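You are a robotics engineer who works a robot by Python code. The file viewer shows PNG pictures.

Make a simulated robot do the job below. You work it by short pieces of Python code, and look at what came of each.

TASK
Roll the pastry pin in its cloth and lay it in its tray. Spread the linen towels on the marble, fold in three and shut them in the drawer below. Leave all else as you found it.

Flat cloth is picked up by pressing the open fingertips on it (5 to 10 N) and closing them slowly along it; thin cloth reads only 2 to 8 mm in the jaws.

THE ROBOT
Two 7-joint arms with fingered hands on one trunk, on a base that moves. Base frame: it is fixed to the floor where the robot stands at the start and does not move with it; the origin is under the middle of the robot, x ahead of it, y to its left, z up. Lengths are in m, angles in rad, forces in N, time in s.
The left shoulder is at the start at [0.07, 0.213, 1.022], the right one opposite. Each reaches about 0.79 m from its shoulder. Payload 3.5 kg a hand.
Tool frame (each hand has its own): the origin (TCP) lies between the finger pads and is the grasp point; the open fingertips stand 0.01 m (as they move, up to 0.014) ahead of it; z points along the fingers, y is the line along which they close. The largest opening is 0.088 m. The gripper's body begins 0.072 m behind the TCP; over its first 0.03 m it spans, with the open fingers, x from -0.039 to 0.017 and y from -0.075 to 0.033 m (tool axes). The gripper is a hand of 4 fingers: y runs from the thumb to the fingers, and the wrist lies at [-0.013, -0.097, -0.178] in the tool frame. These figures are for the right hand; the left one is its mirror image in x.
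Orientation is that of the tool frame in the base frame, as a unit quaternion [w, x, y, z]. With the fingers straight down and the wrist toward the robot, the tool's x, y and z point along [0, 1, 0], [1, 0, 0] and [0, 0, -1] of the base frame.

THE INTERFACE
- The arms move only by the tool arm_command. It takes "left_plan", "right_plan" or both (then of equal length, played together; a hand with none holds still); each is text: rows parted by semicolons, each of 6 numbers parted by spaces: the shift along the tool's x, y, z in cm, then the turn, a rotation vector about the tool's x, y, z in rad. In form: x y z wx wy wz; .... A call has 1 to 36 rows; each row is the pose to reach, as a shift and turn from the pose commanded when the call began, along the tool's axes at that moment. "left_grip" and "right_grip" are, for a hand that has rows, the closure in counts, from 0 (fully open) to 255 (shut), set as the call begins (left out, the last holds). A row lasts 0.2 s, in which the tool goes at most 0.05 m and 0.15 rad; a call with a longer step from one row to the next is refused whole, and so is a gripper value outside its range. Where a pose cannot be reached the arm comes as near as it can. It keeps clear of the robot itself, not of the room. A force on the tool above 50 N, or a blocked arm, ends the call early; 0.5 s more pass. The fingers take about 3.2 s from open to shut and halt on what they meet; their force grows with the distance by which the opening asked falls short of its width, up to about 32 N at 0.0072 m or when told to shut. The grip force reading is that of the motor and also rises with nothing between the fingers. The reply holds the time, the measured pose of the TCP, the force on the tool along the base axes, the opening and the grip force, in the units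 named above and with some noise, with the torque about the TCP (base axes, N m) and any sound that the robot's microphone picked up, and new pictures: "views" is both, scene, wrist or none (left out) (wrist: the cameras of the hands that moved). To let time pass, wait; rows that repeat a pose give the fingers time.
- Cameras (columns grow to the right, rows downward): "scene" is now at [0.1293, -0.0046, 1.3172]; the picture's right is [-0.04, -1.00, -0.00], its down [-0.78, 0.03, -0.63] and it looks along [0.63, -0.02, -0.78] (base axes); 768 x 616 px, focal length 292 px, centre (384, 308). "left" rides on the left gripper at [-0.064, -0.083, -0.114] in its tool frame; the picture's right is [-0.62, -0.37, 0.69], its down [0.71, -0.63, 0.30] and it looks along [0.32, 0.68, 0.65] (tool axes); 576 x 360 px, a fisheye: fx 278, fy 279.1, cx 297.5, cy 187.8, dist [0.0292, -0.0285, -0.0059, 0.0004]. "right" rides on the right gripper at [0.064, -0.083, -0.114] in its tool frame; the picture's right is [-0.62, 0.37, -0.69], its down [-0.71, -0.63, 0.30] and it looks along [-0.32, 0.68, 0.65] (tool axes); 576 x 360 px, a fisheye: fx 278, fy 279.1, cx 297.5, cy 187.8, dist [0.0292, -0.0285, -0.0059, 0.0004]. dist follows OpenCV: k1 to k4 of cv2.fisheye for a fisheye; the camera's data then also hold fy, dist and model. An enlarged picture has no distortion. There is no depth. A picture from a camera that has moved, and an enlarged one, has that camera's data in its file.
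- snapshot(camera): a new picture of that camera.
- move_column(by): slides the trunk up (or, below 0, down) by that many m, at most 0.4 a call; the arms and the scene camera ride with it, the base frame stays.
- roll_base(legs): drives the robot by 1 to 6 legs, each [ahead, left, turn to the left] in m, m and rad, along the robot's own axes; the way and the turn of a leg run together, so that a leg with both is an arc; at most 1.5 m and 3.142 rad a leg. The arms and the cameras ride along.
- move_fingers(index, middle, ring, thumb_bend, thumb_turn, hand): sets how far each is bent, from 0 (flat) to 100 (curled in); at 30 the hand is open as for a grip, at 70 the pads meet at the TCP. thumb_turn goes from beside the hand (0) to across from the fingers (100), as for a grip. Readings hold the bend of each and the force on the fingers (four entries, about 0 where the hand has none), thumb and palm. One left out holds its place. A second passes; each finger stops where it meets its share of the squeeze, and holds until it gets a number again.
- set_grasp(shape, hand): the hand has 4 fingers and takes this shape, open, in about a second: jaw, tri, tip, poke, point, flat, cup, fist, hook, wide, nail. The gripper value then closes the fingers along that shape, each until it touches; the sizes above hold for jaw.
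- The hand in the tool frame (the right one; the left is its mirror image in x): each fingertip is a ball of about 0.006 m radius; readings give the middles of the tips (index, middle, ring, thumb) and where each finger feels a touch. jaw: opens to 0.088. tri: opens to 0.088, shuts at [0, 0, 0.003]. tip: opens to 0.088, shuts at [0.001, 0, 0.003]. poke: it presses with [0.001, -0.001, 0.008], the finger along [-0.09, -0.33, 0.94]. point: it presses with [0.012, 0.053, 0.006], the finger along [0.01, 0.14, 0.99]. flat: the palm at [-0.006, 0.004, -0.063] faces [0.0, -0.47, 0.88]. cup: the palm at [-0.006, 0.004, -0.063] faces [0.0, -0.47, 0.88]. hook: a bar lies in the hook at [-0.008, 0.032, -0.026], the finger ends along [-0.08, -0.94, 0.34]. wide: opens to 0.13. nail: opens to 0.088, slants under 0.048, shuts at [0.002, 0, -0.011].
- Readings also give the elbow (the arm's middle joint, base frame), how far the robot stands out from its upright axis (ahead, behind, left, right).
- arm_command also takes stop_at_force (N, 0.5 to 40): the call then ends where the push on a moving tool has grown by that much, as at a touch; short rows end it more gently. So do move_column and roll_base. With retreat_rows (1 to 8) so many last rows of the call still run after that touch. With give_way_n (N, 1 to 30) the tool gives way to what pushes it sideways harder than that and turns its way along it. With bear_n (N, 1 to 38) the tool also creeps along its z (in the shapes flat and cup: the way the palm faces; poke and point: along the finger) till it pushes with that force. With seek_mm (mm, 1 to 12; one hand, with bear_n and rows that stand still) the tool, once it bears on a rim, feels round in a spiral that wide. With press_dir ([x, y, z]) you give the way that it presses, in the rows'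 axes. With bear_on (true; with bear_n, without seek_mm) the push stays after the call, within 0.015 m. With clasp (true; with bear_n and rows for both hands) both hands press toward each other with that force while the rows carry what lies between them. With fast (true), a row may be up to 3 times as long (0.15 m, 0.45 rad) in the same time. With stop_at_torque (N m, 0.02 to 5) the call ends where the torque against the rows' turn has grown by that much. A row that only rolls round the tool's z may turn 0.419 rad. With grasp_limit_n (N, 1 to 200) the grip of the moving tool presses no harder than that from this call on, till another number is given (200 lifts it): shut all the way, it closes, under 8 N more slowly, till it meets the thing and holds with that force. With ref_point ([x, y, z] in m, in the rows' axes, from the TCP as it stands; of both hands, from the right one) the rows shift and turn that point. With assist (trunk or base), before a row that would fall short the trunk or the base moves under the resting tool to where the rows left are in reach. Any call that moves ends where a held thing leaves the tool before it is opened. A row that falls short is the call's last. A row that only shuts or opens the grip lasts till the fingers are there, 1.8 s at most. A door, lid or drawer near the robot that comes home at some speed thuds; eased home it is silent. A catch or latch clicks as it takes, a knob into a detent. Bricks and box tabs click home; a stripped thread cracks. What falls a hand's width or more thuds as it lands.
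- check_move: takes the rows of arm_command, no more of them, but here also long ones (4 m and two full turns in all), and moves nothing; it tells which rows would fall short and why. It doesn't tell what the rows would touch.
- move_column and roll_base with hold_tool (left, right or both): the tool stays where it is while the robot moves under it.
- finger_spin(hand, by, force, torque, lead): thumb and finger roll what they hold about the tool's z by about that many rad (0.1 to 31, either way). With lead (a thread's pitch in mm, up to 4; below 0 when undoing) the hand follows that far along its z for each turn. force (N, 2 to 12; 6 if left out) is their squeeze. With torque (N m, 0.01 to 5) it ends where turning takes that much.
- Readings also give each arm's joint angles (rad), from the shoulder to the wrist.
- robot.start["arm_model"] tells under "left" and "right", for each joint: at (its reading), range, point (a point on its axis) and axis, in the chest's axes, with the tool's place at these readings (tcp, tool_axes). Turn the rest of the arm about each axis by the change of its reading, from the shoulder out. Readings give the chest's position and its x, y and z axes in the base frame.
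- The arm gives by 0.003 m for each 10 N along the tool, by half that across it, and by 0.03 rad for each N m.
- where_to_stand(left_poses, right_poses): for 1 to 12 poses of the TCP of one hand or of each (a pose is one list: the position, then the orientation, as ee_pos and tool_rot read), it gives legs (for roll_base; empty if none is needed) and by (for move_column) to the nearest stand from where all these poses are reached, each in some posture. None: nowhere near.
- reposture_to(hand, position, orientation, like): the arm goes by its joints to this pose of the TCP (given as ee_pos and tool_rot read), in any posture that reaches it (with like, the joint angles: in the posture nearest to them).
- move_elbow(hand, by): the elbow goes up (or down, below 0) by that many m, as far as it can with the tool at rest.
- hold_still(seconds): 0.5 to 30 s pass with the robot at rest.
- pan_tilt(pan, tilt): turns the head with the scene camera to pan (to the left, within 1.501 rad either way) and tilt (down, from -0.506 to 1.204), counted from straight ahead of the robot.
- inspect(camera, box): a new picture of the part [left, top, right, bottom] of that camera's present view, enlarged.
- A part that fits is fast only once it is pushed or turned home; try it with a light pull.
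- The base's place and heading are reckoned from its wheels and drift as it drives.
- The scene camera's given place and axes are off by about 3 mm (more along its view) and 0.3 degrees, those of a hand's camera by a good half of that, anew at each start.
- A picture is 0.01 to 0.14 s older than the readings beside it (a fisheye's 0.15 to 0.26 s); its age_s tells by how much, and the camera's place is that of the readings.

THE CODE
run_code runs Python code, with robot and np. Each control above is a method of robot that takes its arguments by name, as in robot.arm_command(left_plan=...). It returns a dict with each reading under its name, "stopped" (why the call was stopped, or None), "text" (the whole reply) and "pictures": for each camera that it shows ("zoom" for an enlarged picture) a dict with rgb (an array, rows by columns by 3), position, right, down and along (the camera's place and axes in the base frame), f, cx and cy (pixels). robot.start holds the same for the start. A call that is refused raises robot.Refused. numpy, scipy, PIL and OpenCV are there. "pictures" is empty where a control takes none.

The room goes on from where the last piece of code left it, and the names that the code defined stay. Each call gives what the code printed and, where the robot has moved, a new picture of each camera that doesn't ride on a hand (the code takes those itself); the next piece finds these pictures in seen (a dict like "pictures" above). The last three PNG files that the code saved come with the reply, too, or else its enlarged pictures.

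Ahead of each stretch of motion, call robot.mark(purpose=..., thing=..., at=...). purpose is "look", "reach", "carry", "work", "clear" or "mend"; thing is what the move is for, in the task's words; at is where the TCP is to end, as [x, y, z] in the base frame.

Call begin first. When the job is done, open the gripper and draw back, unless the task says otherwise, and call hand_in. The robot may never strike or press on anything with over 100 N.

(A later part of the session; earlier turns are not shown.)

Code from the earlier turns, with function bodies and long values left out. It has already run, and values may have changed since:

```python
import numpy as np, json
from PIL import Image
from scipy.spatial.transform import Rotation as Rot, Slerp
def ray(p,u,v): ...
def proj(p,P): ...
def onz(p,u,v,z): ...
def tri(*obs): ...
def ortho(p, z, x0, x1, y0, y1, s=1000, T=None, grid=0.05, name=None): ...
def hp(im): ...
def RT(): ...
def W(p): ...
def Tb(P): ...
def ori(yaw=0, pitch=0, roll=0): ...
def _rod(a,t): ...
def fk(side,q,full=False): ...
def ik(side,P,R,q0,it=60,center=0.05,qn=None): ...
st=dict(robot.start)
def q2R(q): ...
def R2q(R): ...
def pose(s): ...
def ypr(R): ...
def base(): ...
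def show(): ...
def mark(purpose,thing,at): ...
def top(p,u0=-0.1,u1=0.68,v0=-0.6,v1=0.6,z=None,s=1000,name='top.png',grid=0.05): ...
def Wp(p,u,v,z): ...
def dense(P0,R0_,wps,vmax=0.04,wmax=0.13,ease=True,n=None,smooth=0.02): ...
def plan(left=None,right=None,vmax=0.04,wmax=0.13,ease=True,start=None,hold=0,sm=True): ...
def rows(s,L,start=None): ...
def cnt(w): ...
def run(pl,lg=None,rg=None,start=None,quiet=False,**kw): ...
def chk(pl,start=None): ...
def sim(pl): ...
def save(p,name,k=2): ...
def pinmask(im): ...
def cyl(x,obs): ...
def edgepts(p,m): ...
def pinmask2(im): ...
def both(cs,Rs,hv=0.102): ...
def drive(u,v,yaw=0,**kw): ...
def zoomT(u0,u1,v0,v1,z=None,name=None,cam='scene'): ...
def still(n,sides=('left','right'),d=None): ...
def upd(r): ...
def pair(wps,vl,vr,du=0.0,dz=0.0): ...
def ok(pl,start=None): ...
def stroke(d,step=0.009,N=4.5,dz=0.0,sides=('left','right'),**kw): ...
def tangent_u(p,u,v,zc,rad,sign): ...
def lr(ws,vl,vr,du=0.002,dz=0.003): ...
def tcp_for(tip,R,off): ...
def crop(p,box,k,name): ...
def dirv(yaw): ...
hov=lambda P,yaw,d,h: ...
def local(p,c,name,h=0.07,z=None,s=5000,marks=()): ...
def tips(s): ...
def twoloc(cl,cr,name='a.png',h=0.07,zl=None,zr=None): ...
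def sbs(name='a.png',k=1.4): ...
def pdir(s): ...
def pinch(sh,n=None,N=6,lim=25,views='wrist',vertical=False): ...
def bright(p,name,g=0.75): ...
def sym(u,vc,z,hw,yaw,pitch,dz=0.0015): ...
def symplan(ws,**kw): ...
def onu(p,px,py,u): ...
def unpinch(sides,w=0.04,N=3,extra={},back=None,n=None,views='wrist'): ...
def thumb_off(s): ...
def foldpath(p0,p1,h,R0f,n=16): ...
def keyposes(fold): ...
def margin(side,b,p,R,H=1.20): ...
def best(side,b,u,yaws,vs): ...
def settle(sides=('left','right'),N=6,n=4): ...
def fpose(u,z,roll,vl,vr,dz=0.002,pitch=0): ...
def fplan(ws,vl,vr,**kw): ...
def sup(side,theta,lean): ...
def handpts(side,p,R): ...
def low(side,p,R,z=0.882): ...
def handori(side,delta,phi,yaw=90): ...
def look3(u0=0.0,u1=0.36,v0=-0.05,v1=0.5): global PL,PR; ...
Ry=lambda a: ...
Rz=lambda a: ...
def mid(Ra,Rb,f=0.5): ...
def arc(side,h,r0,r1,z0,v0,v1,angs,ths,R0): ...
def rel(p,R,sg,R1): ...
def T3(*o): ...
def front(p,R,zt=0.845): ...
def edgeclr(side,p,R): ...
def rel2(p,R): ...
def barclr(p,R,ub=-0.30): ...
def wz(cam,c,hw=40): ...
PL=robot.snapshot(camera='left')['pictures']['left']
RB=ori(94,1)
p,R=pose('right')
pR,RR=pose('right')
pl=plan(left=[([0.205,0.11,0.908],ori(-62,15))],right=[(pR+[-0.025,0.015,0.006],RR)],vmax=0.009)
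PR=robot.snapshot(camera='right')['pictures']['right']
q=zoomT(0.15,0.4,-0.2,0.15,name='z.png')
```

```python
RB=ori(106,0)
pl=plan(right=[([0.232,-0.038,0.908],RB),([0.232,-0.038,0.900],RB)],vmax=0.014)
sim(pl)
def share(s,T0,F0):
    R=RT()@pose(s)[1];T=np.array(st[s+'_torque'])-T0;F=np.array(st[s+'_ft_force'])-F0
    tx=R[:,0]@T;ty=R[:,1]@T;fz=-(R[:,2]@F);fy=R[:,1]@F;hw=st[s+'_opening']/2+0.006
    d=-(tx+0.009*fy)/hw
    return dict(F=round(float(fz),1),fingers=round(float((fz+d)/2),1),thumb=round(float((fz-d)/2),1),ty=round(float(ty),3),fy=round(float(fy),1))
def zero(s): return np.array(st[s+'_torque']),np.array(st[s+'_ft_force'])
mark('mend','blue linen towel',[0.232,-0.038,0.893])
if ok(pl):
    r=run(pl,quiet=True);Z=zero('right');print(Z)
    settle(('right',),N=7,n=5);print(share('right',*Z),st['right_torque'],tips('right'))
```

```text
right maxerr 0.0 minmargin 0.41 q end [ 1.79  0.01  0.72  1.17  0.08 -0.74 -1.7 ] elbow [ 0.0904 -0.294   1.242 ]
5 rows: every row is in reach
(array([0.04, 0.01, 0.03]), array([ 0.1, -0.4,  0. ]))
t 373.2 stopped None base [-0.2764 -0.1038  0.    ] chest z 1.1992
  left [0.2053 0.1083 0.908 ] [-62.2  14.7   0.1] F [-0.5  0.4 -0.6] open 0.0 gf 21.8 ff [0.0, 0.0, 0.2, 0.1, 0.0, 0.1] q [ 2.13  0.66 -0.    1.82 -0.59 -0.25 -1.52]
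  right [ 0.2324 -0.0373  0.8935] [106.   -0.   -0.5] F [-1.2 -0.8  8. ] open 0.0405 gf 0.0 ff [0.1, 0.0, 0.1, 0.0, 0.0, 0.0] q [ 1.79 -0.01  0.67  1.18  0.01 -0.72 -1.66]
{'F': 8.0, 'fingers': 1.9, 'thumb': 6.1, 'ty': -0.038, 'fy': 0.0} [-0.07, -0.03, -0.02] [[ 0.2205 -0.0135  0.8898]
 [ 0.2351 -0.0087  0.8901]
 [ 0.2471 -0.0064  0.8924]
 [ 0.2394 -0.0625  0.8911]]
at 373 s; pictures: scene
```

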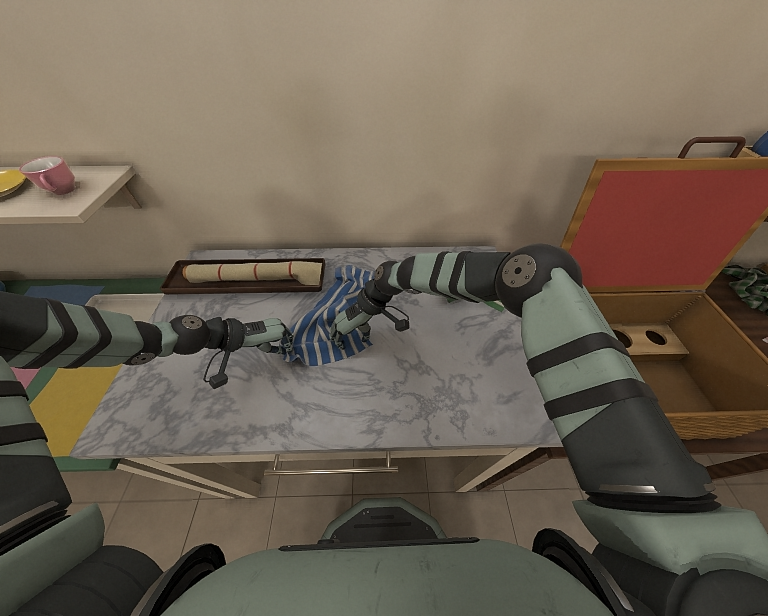

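```python
def tilt(ds,N=7,n=3):
    pl={}
    for s,d in ds.items():
        p,R=pose(s);R1=R@Rot.from_rotvec([np.radians(d),0,0]).as_matrix();pl[s]=[(p,R1)]*n
    return run(pl,bear_n=N,quiet=True)
R=pose('right')[1];t=R@Rot.from_rotvec([np.radians(1),0,0]).as_matrix();print('finger side dz',(t[:,1]-R[:,1])[2])
tilt({'right':1.0});show();print(share('right',*Z))
sh=share('right',*Z)
if sh['fingers']>2.8 and sh['thumb']>1.8:
    pinch({'right':0.02},N=7,lim=22)
    p,R=pose('right')
    r=run(plan(right=[(p+[0,-0.006,0.026],R)],vmax=0.008))
look3(0.15,0.5,-0.25,0.18)
```

```text
finger side dz -0.01745183946805928
t 374.1 stopped None base [-0.2764 -0.1038  0.    ] chest z 1.1992
  left [0.2056 0.1083 0.9081] [-62.2  14.7   0.2] F [-0.5  0.4 -0.3] open 0.0 gf 21.7 ff [0.0, 0.1, 0.1, 0.0, 0.0, 0.1] q [ 2.13  0.66 -0.    1.82 -0.59 -0.25 -1.52]
  right [ 0.2324 -0.0368  0.8935] [106.1  -0.6  -0.3] F [-1.3 -1.3  8.8] open 0.0399 gf 0.1 ff [0.0, 0.0, 0.0, 0.0, 0.1, 0.0] q [ 1.8  -0.02  0.67  1.18  0.02 -0.72 -1.66]
{'F': 8.8, 'fingers': 7.8, 'thumb': 1.0, 'ty': -0.003, 'fy': -0.6}
at 374 s; pictures: scene, z.png, w.png
```

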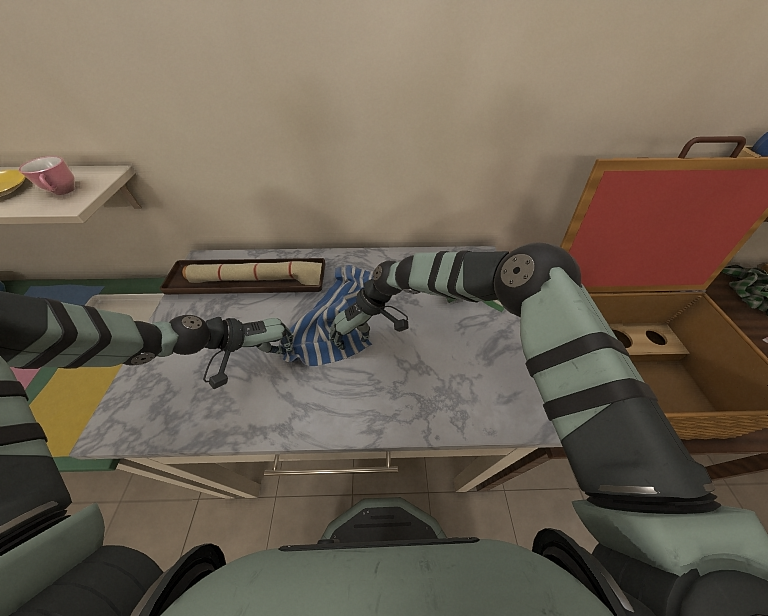

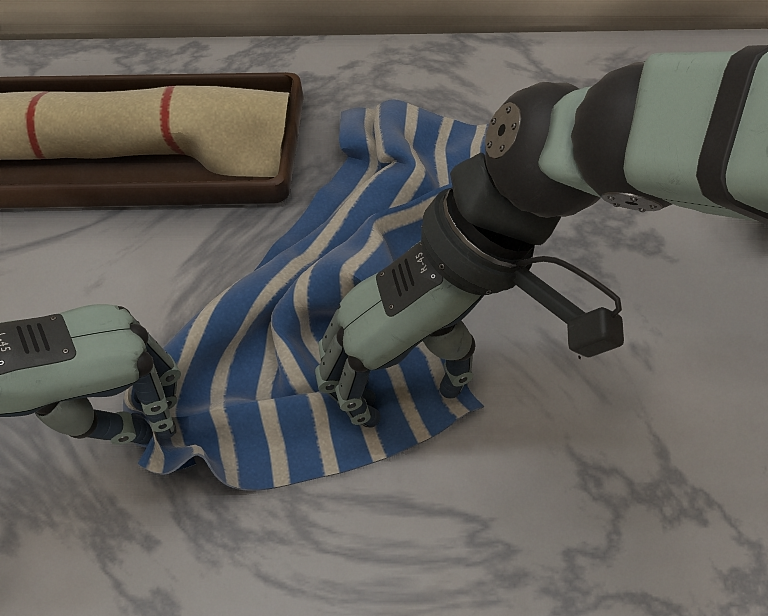

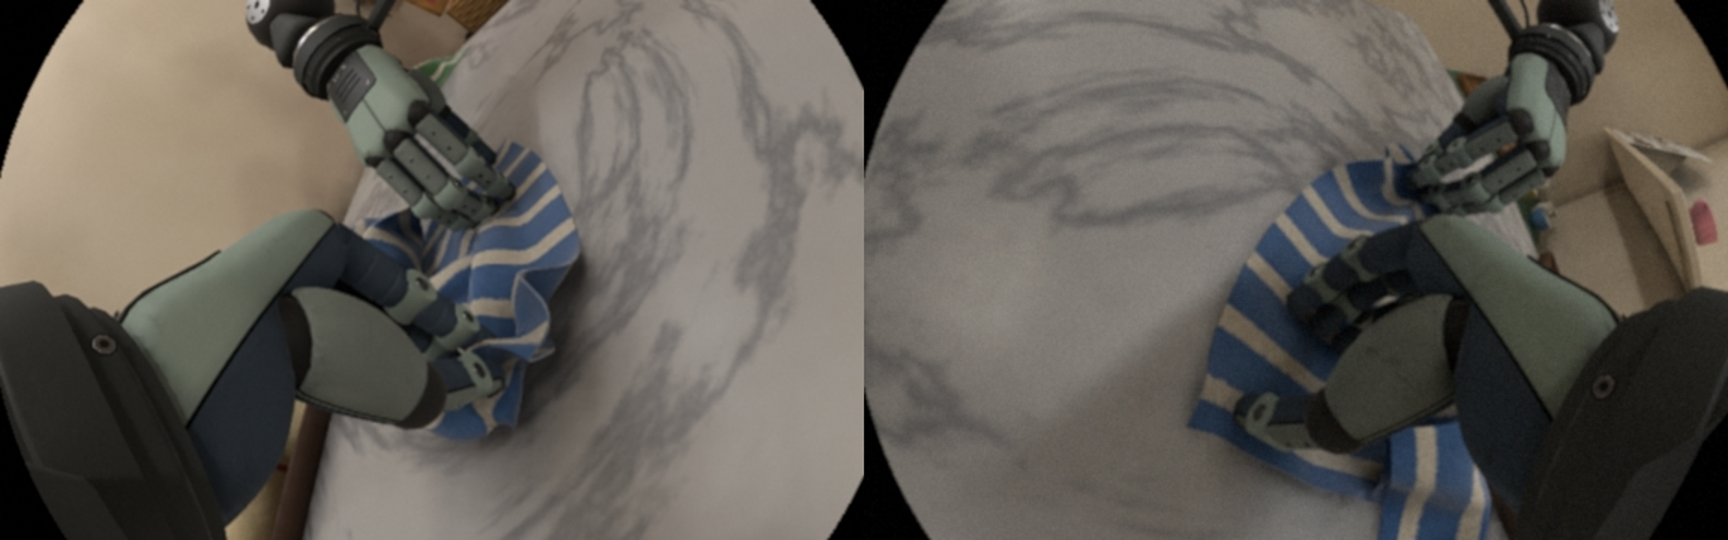

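```python
tilt({'right':-0.45},n=2);print(share('right',*Z))
pinch({'right':0.02},N=7,lim=22)
p,R=pose('right')
r=run(plan(right=[(p+[0,-0.006,0.026],R)],vmax=0.008))
look3(0.15,0.5,-0.25,0.18)
```

```text
{'F': 5.5, 'fingers': 5.5, 'thumb': -0.0, 'ty': -0.022, 'fy': -0.4}
t 377.6 stopped None base [-0.2764 -0.1038  0.    ] chest z 1.1991
  left [0.2056 0.1083 0.908 ] [-62.2  14.7   0.1] F [-0.6  0.2 -0.5] open 0.0 gf 22.0 ff [0.1, 0.0, 0.0, 0.1, 0.0, 0.0] q [ 2.13  0.66 -0.    1.82 -0.59 -0.25 -1.52]
  right [ 0.2274 -0.0177  0.8942] [106.1  -0.5  -0.5] F [ 0.9 -0.5  6.8] open 0.0 gf 22.5 ff [0.0, 0.1, 0.0, 0.0, 0.1, 0.0] q [ 1.79 -0.06  0.68  1.16  0.02 -0.71 -1.63]
t 379.0 stopped None base [-0.2764 -0.1038  0.    ] chest z 1.1993
  left [0.206  0.1084 0.9079] [-62.2  14.7   0.1] F [-0.4  0.1 -0.6] open 0.0 gf 21.9 ff [0.0, 0.0, 0.1, 0.1, 0.1, 0.0] q [ 2.13  0.66 -0.    1.83 -0.59 -0.25 -1.52]
  right [ 0.2267 -0.0242  0.9169] [106.1  -0.6  -0.2] F [ 0.1  0.3 -0.1] open 0.0 gf 22.1 ff [0.0, 0.1, 0.0, 0.0, 0.1, 0.1] q [ 1.85 -0.03  0.7   1.22  0.02 -0.72 -1.61]
  off right [-0.0006 -0.0005 -0.0033]
at 379 s; pictures: scene, z.png, w.png
```

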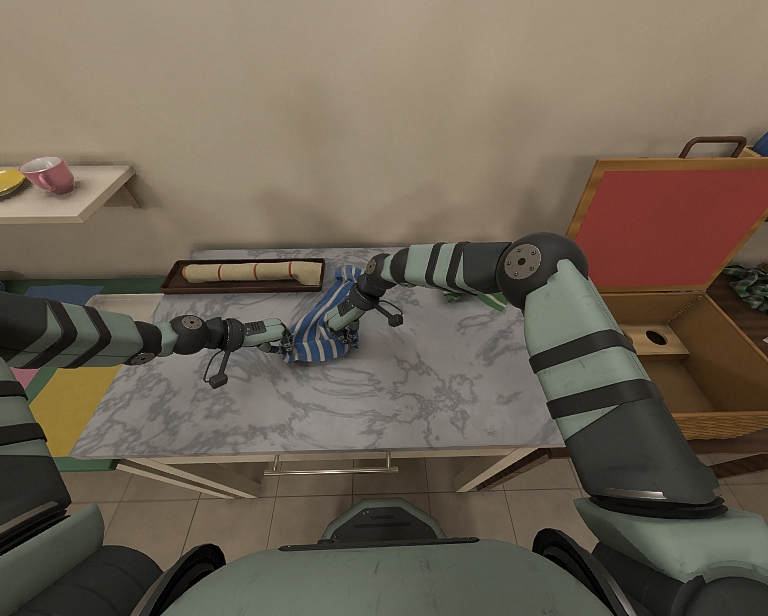

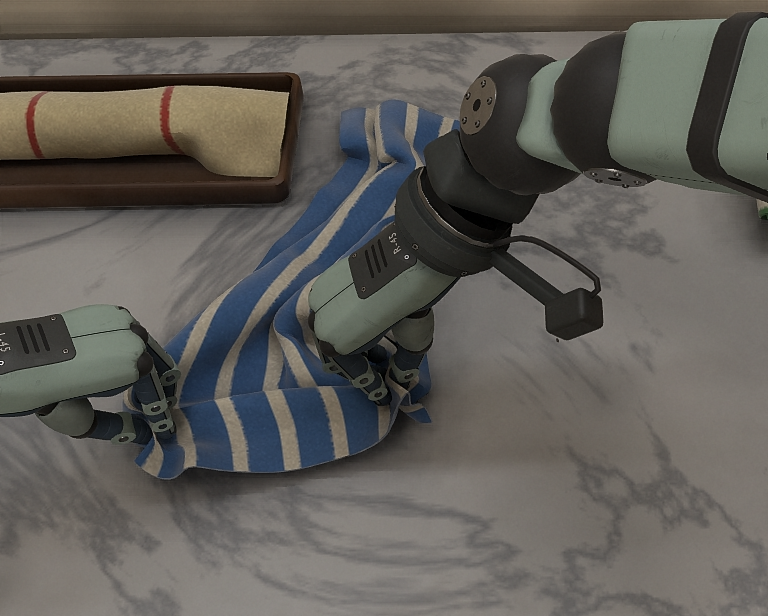

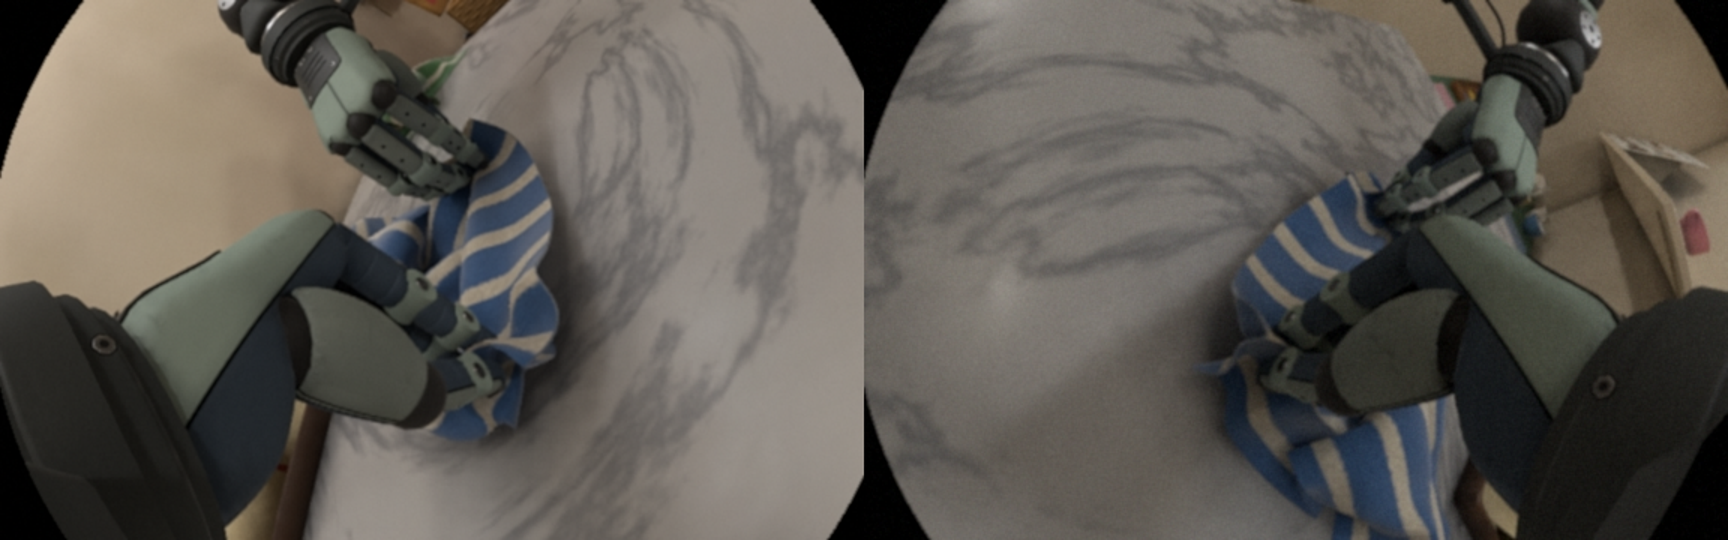

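```python
ws=[(0.225,0.025,0.97,0.072,78,14),(0.27,-0.03,1.07,0.077,66,28),(0.35,-0.085,1.19,0.08,54,42),(0.41,-0.105,1.315,0.08,48,50)]
pl=symplan(ws,vmax=0.03)
print([round(float(np.linalg.norm(a[0]-b[0])),3) for a,b in zip(pl['left'],pl['right'])])
sim(pl);ok(pl)
```

```text
[0.136, 0.138, 0.14, 0.142, 0.145, 0.147, 0.149, 0.152, 0.154, 0.155, 0.156, 0.157, 0.159, 0.16, 0.16, 0.16, 0.16, 0.16, 0.16, 0.16]
left maxerr 0.0 minmargin 0.65 q end [ 2.25  0.51  0.79  1.21 -0.31 -0.29 -0.88] elbow [0.016  0.2427 1.3511]
right maxerr 0.0 minmargin 0.43 q end [ 2.1   0.64  1.18  1.23  0.01 -0.34 -1.15] elbow [ 0.0214 -0.4655  1.3188]
20 rows: every row is in reach
at 379 s; pictures: scene
```

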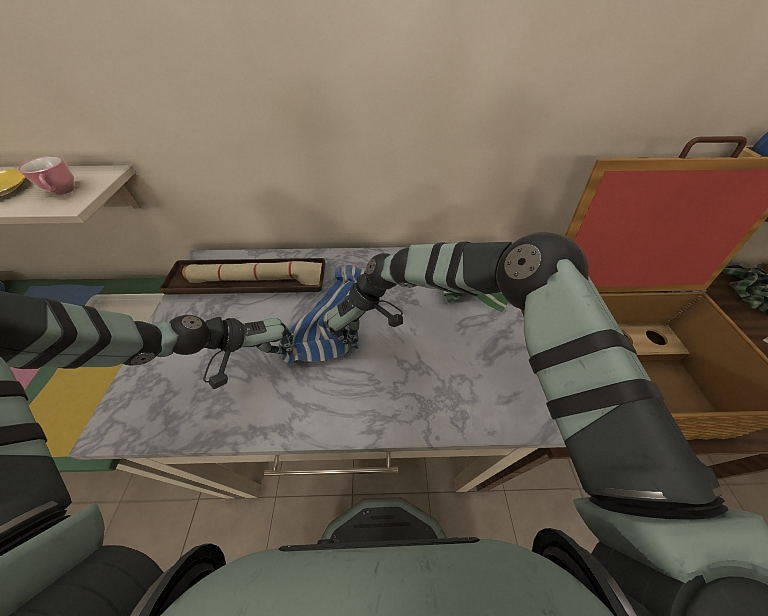

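```python
ws=[(0.225,0.025,0.97,0.071,78,14),(0.27,-0.03,1.07,0.074,66,28),(0.35,-0.085,1.19,0.076,54,42),(0.41,-0.105,1.315,0.077,48,50)]
pl=symplan(ws,vmax=0.028)
mark('work','blue linen towel',[0.41,-0.028,1.315])
r=run(pl)
def hanglook(u=0.41,vc=-0.105):
    global PL,PR
    S=robot.snapshot(camera='scene')['pictures']['scene'];uv=proj(S,W([[u,vc+a,z] for a in(-0.2,0.2) for z in(0.86,1.36)]))
    q=robot.inspect(camera='scene',box=[int(uv[:,0].min()),max(0,int(uv[:,1].min())),int(uv[:,0].max()),int(uv[:,1].max())])['pictures']['zoom'];Image.fromarray(q['rgb']).save('z.png')
    PL=robot.snapshot(camera='left')['pictures']['left'];PR=robot.snapshot(camera='right')['pictures']['right']
    Image.fromarray(np.hstack([PL['rgb'],PR['rgb']])).resize((1728,540)).save('w.png');return q
q=hanglook()
```

```text
t 383.8 stopped None base [-0.2764 -0.1038  0.    ] chest z 1.1991
  left [ 0.4086 -0.0297  1.3149] [-48.1  50.2  -0.1] F [-0.4 -3.6 -1.1] open 0.0 gf 22.3 ff [0.1, 0.0, 0.0, 0.0, 0.0, 0.1] q [ 2.34  0.44  0.57  1.22 -0.49 -0.22 -0.72]
  right [ 0.4105 -0.184   1.3164] [48.1 50.   0.6] F [-0.2  3.8 -0.3] open 0.0 gf 22.4 ff [0.0, 0.0, 0.0, 0.0, 0.0, 0.0] q [ 2.18  0.61  1.03  1.24 -0.12 -0.33 -1.04]
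at 385 s; pictures: scene, z.png, w.png
```

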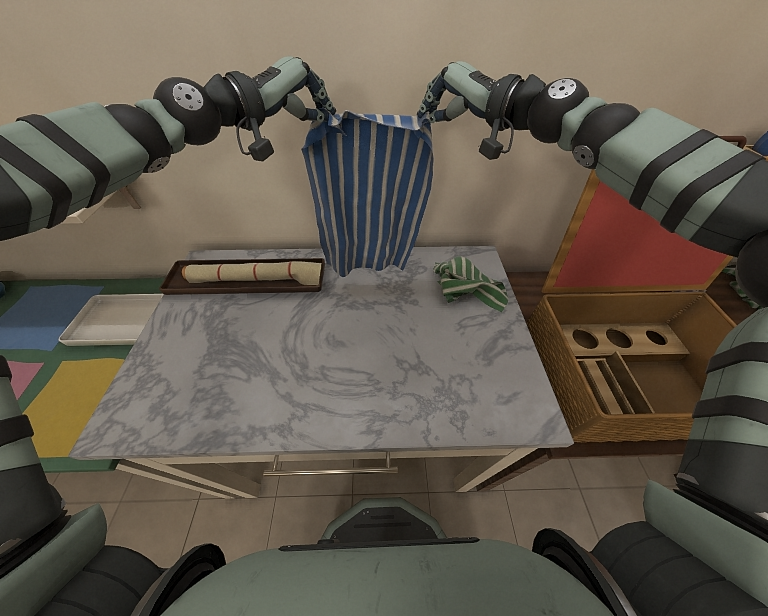

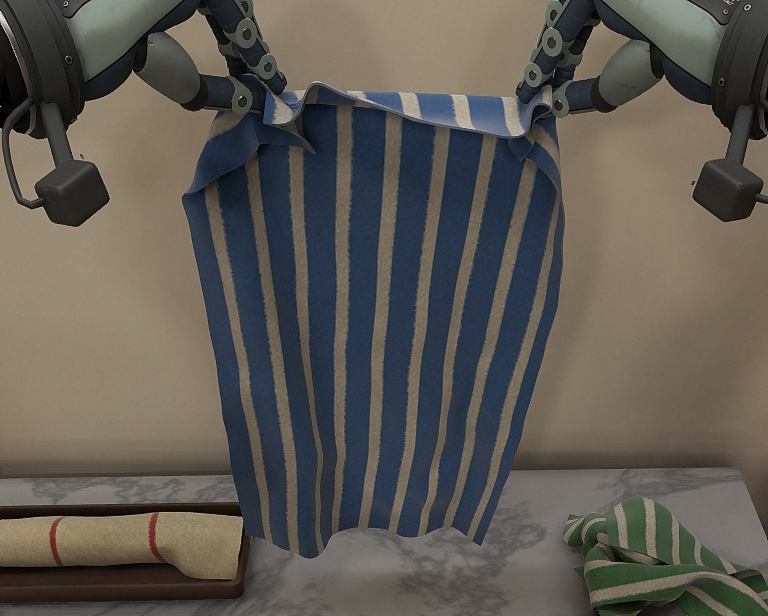

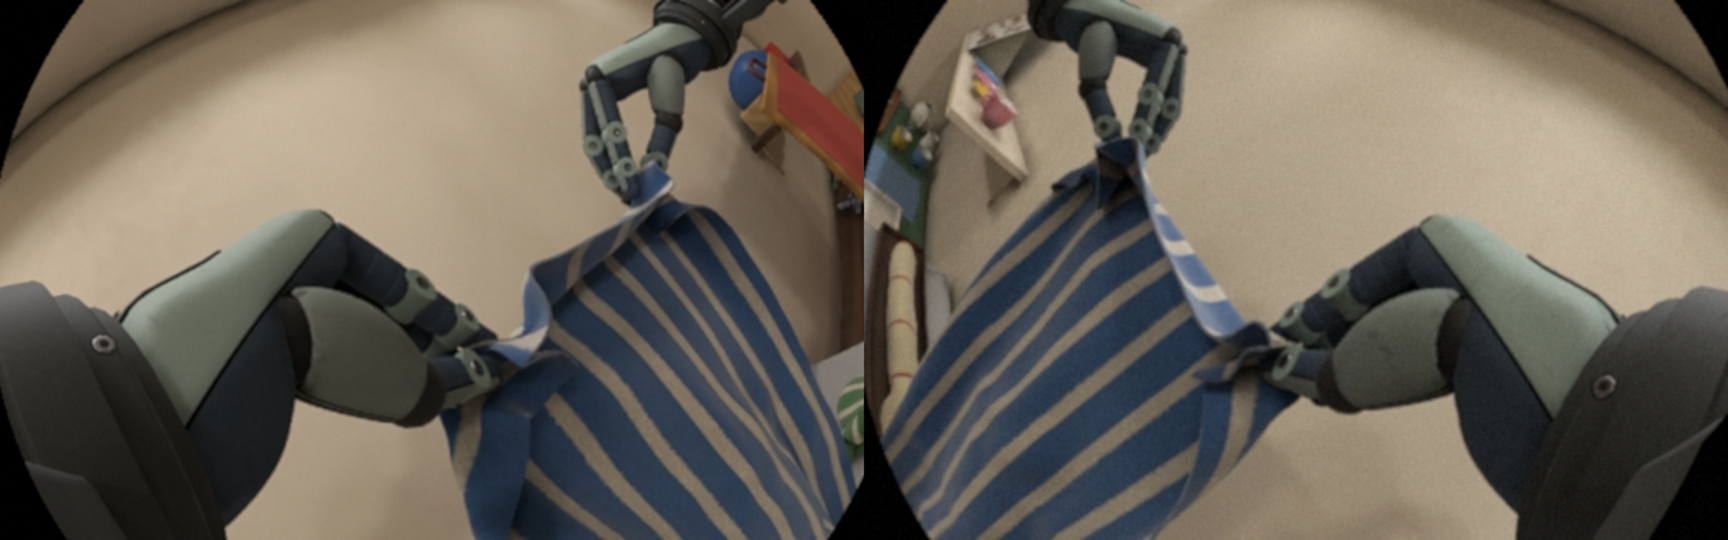

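```python
for u in(0.39,0.41,0.43): print(u,[onu(q,x,y,u).round(3) for x,y in((243,535),(312,558),(365,528),(482,545),(183,195))])
```

```text
0.39 [array([0.39 , 0.034, 0.99 ]), array([ 0.39 , -0.023,  0.959]), array([ 0.39 , -0.072,  0.995]), array([ 0.39 , -0.175,  0.971]), array([0.39 , 0.023, 1.272])]
0.41 [array([0.41 , 0.039, 0.971]), array([ 0.41 , -0.02 ,  0.939]), array([ 0.41 , -0.071,  0.976]), array([ 0.41 , -0.178,  0.951]), array([0.41 , 0.028, 1.264])]
0.43 [array([0.43 , 0.045, 0.952]), array([ 0.43 , -0.017,  0.919]), array([ 0.43 , -0.07 ,  0.957]), array([ 0.43 , -0.181,  0.931]), array([0.43 , 0.033, 1.255])]
at 385 s; pictures: none, as the robot has not moved
```

```python
VC=-0.118
ws=[(0.452,VC,1.30,0.0745,48,50),(0.462,VC,1.272,0.0745,48,50),(0.44,VC,1.243,0.0745,49,48),(0.385,VC,1.195,0.0745,52,44),(0.32,VC,1.135,0.0745,56,38)]
pl=symplan(ws,vmax=0.02)
sim(pl)
mark('work','blue linen towel',[0.035,VC+0.075,0.89])
if ok(pl): r=run(pl)
q=zoomT(0.2,0.56,-0.33,0.1,name='z.png')
```

```text
left maxerr 0.0 minmargin 0.69 q end [ 2.24  0.6   0.56  1.7  -0.41 -0.13 -1.13] elbow [0.0094 0.2683 1.3349]
right maxerr 0.0 minmargin 0.81 q end [ 2.07  0.85  0.92  1.71 -0.09 -0.25 -1.34] elbow [-0.0076 -0.5196  1.2861]
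16 rows: every row is in reach
t 388.2 stopped None base [-0.2764 -0.1038  0.    ] chest z 1.2
  left [ 0.3206 -0.0419  1.1331] [-56.   38.    0.2] F [-0.3 -1.4 -0.9] open 0.0 gf 22.3 ff [0.0, 0.0, 0.1, 0.1, 0.0, 0.1] q [ 2.3   0.51  0.39  1.69 -0.58 -0.09 -1.04]
  right [ 0.3212 -0.1944  1.1354] [56.  38.1 -0.3] F [ 0.1  1.4 -0.1] open 0.0 gf 21.8 ff [0.1, 0.1, 0.0, 0.1, 0.0, 0.0] q [ 2.12  0.83  0.84  1.71 -0.15 -0.24 -1.31]
at 388 s; pictures: scene, z.png
```

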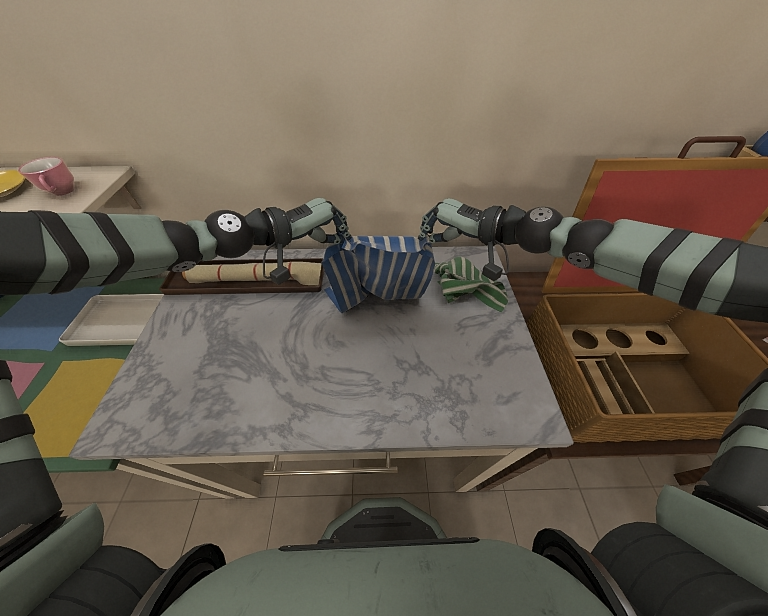

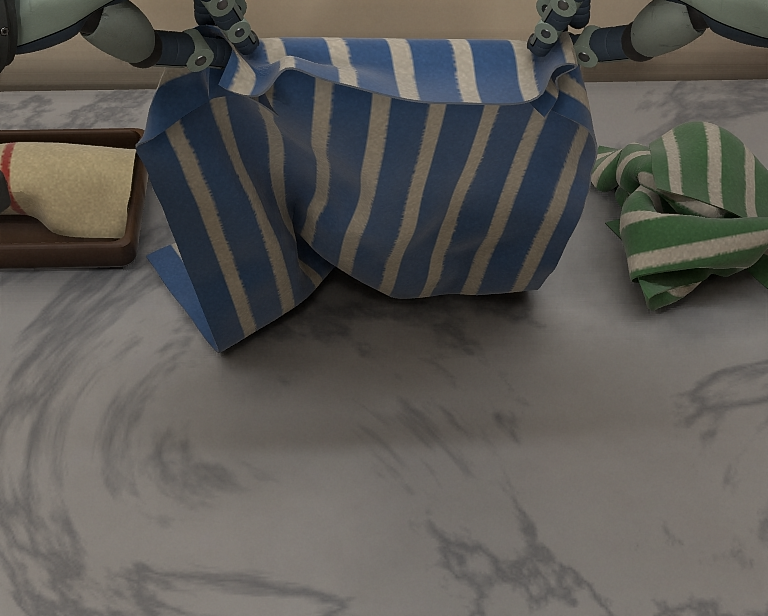

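```python
drive(-0.318,-0.108,0)
ws=[(0.20,VC,1.075,0.0745,64,27),(0.11,VC,0.985,0.0745,72,14),(0.06,VC,0.935,0.0745,78,5)]
pl=symplan(ws,vmax=0.022)
sim(pl)
if ok(pl): r=run(pl)
look3(0.0,0.52,-0.33,0.1)
```

```text
left maxerr 0.0 minmargin 0.3 q end [ 2.21  0.47  0.4   2.21 -0.14 -0.   -1.51] elbow [-0.0176  0.2324  1.3381]
right maxerr 0.0 minmargin 0.28 q end [ 2.02  0.84  0.77  2.23  0.3  -0.05 -1.67] elbow [-0.0468 -0.5243  1.2737]
15 rows: every row is in reach
t 394.6 stopped None base [-0.3132 -0.1049  0.003 ] chest z 1.2
  left [ 0.0613 -0.044   0.9323] [-77.9   4.9  -0.1] F [-0.5 -2.1 -0.6] open 0.0 gf 21.8 ff [0.0, 0.0, 0.0, 0.0, 0.0, 0.1] q [ 2.28  0.26  0.18  2.22 -0.42  0.02 -1.45]
  right [ 0.0612 -0.1917  0.9362] [78.2  5.1  0. ] F [-0.   2.4  0.4] open 0.0 gf 22.2 ff [0.0, 0.1, 0.0, 0.1, 0.0, 0.0] q [ 2.15  0.73  0.56  2.24  0.12 -0.04 -1.62]
at 395 s; pictures: scene, z.png, w.png
```

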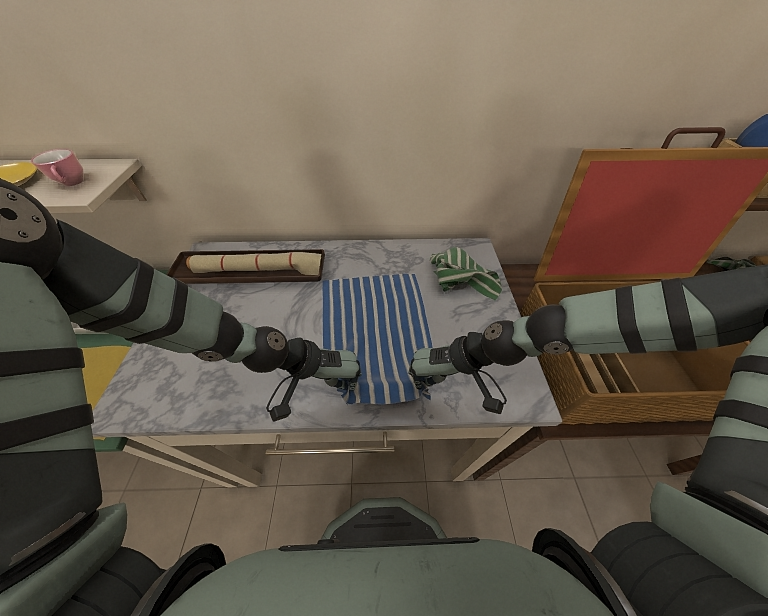

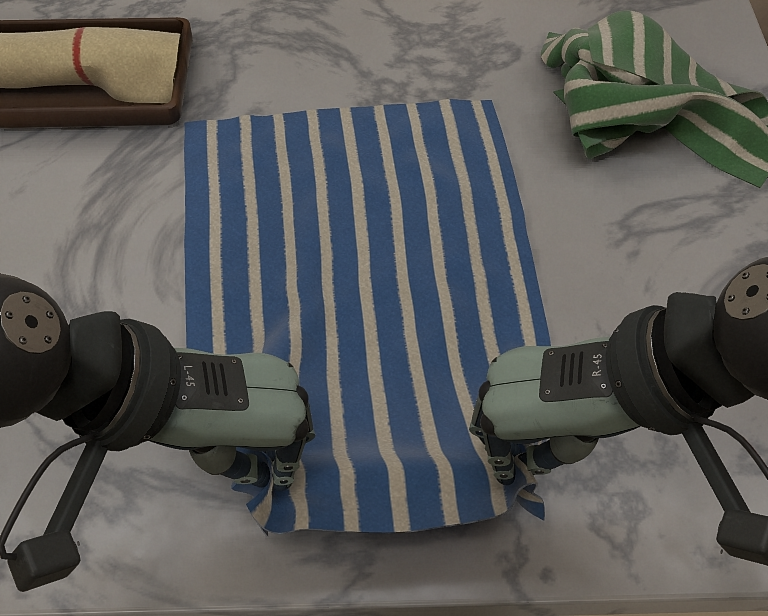

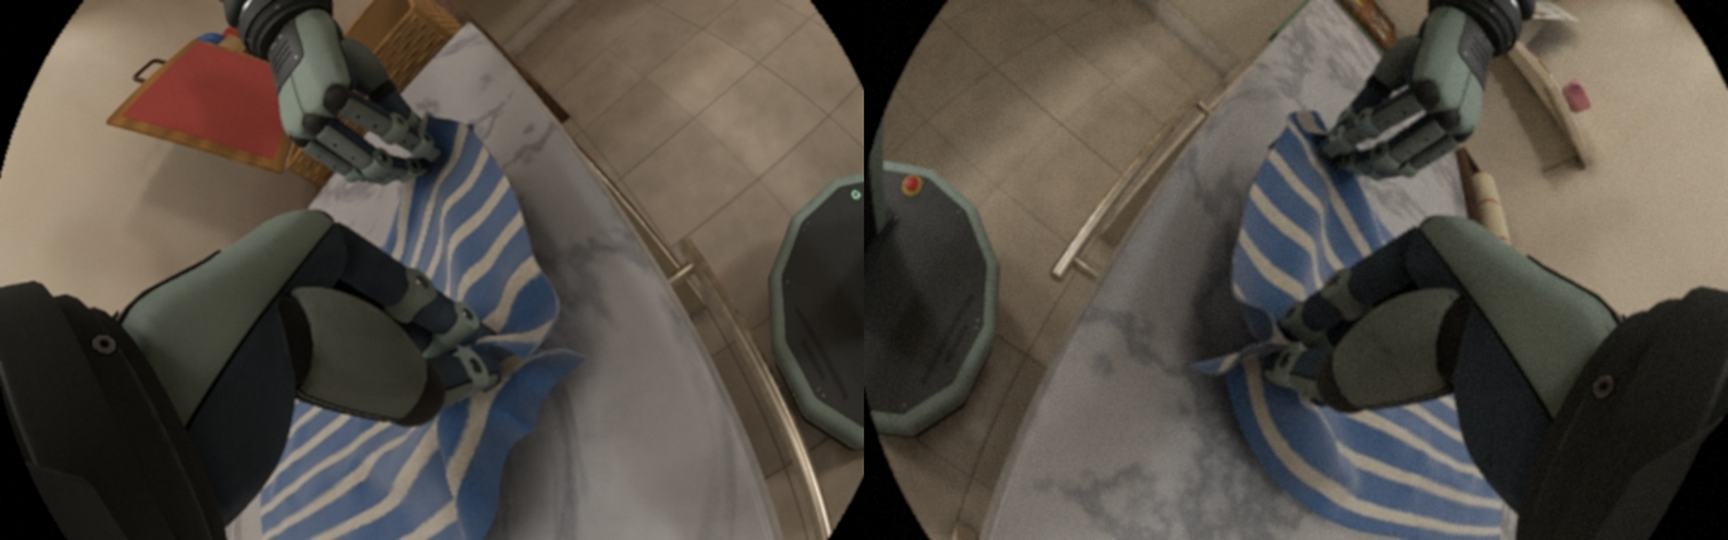

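```python
VC=-0.100
ws=[(0.046,VC-0.006,0.912,0.073,84,-7),(0.040,VC,0.899,0.073,86,-4),(0.039,VC,0.892,0.073,86,3)]
pl=symplan(ws,vmax=0.012,wmax=0.08)
pl={'left':[(p-[0,0,0.001],R) for p,R in pl['left']],'right':[(p+[0,0,0.001],R) for p,R in pl['right']]}
sim(pl)
if ok(pl):
    r=run(pl,quiet=True);settle(N=3.5,n=2)
    pl={}
    for s,d in(('left',0.024),('right',0.024)):
        p,R=pose(s);y=R[:,1].copy();y[2]=0;y/=np.linalg.norm(y)
        pl[s]=[(p-y*d*(i+1)/9,R) for i in range(9)]
    r=run(pl,lg=0.04,rg=0.04,bear_n=3.5)
look3(0.0,0.52,-0.33,0.1)
```

```text
left maxerr 0.0 minmargin 0.31 q end [ 2.13  0.37  0.25  2.18 -0.29 -0.03 -1.67] elbow [0.0043 0.209  1.322 ]
right maxerr 0.0 minmargin 0.28 q end [ 1.97  0.65  0.63  2.19  0.14 -0.02 -1.75] elbow [-0.0092 -0.4826  1.2742]
8 rows: every row is in reach
t 397.4 stopped None base [-0.3132 -0.1049  0.003 ] chest z 1.1997
  left [ 0.0397 -0.0266  0.8887] [-86.1   3.1   0.2] F [-0.5 -0.5  3.8] open 0.0 gf 21.5 ff [0.1, 0.0, 0.0, 0.1, 0.0, 0.0] q [ 2.15  0.25  0.13  2.18 -0.45 -0.01 -1.65]
  right [ 0.0393 -0.1727  0.8971] [85.8  2.9 -0.2] F [1.  2.  4.2] open 0.0 gf 22.0 ff [0.0, 0.0, 0.0, 0.1, 0.1, 0.0] q [ 2.01  0.62  0.59  2.21  0.1  -0.01 -1.73]
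t 399.7 stopped None base [-0.3132 -0.1049  0.003 ] chest z 1.1996
  left [ 0.0382 -0.003   0.8894] [-86.1   2.9   0.2] F [-0.5 -0.9  4.7] open 0.0394 gf 0.0 ff [0.0, 0.1, 0.1, 0.0, 0.0, 0.1] q [ 2.17  0.3   0.07  2.19 -0.46 -0.06 -1.7 ]
  right [ 0.0368 -0.1967  0.8949] [85.8  2.8 -0.1] F [-0.1  1.3  2.6] open 0.0393 gf 0.0 ff [0.0, 0.0, 0.0, 0.1, 0.1, 0.0] q [ 2.04  0.69  0.53  2.22  0.1  -0.04 -1.79]
at 400 s; pictures: scene, z.png, w.png
```

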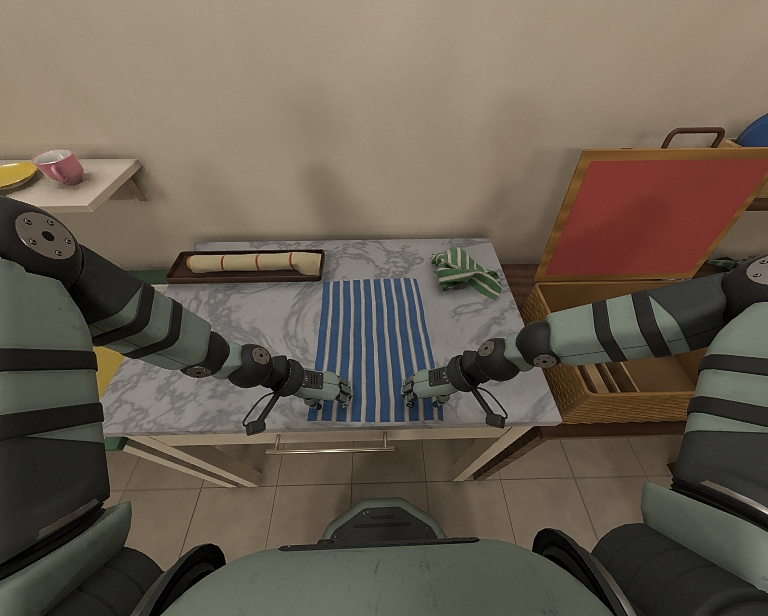

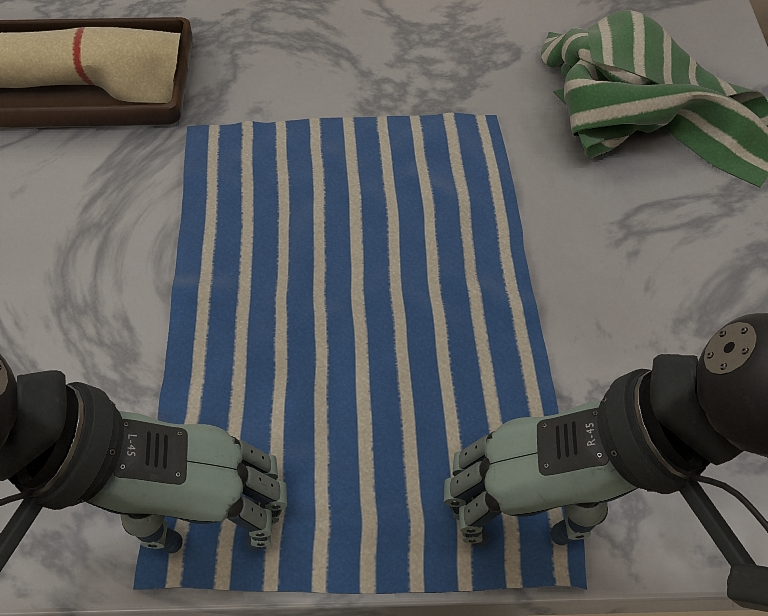

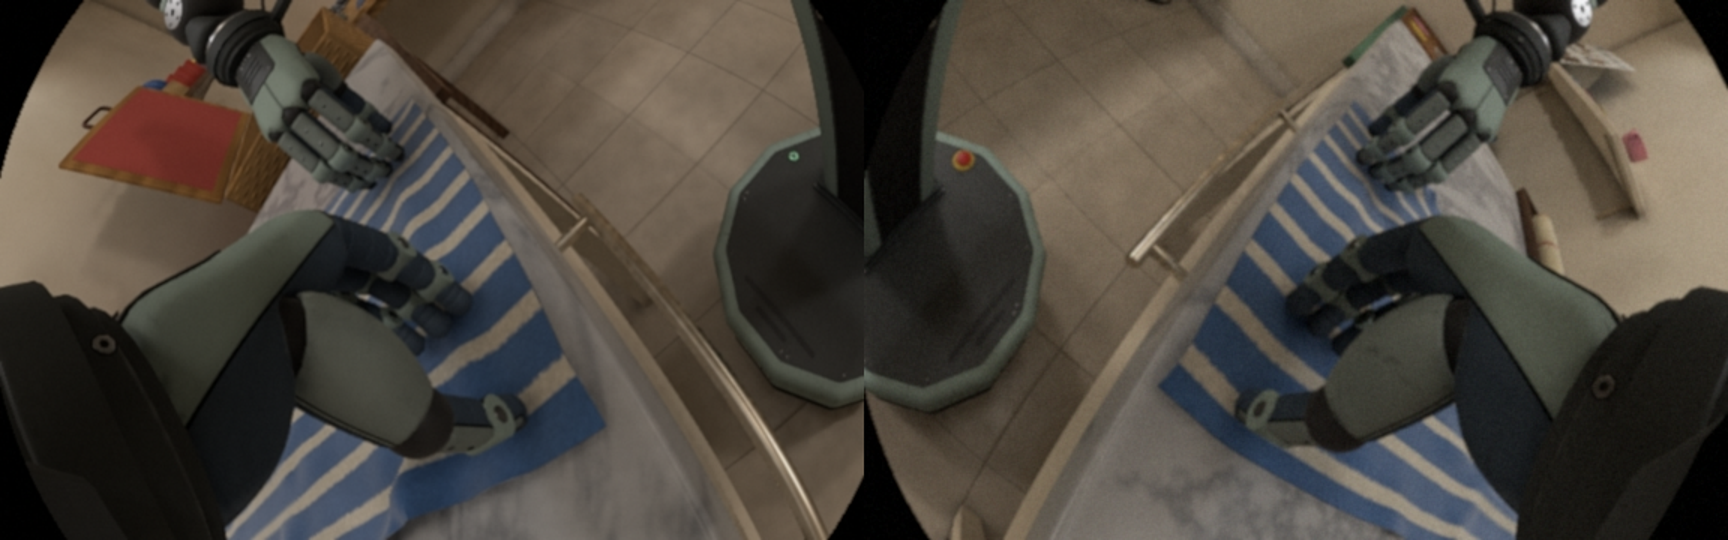

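```python
mark('clear','blue linen towel',[0.025,0.014,0.92])
RLp=ori(-88,0);RRp=ori(88,-0.4)
pL,RL=pose('left');pR,RR=pose('right')
pl=plan(left=[(pL+[0,0,0.015],RL),([0.025,0.014,0.918],RLp)],right=[(pR+[0,0,0.015],RR),([0.025,-0.206,0.923],RRp)],vmax=0.012)
sim(pl)
if ok(pl): r=run(pl,lg=0.03,rg=0.03)
r=upd(robot.hold_still(seconds=1.5))
PL=robot.snapshot(camera='left')['pictures']['left'];PR=robot.snapshot(camera='right')['pictures']['right']
twoloc((0.035,0.015),(0.035,-0.205),zl=0.878,zr=0.882,h=0.05);print(tips('left'),tips('right'))
q=zoomT(0.0,0.46,-0.3,0.1)
im=top(q,-0.02,0.46,-0.3,0.1,z=0.881,s=2000,name='c.png',grid=0.02)
```

```text
left maxerr 0.0 minmargin 0.24 q end [ 2.31  0.3   0.04  2.27 -0.41 -0.12 -1.7 ] elbow [-0.02    0.1963  1.3686]
right maxerr 0.0 minmargin 0.23 q end [ 2.15  0.72  0.57  2.29  0.23 -0.1  -1.75] elbow [-0.0374 -0.5002  1.3065]
5 rows: every row is in reach
t 400.8 stopped stopped in row 3 (left hand): the held thing left the tool; the commanded pose is now the measured one base [-0.3132 -0.1049  0.003 ] chest z 1.1996
  left [0.0341 0.0046 0.9071] [-86.9   1.9   0.2] F [-0.6  0.4 -0.2] open 0.0264 gf 0.1 ff [0.0, 0.0, 0.0, 0.0, 0.0, 0.0] q [ 2.26  0.3   0.04  2.24 -0.45 -0.09 -1.7 ]
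  right [ 0.0333 -0.2009  0.9124] [86.7  1.8 -0.1] F [-0.1 -0.2  0.2] open 0.0291 gf 0.0 ff [0.0, 0.0, 0.0, 0.0, 0.0, 0.0] q [ 2.12  0.7   0.52  2.26  0.13 -0.08 -1.76]
  off left [ 0.0091 -0.0094 -0.0109]
  off right [ 0.0083  0.0051 -0.0106]
[[ 0.03   -0.0169  0.9034]
 [ 0.0437 -0.0152  0.9051]
 [ 0.0572 -0.0158  0.9065]
 [ 0.0331  0.0262  0.9038]] [[ 0.0291 -0.1794  0.9092]
 [ 0.0435 -0.1808  0.9096]
 [ 0.0571 -0.1807  0.913 ]
 [ 0.0317 -0.2223  0.9096]]
at 402 s; pictures: scene, a.png, c.png
```

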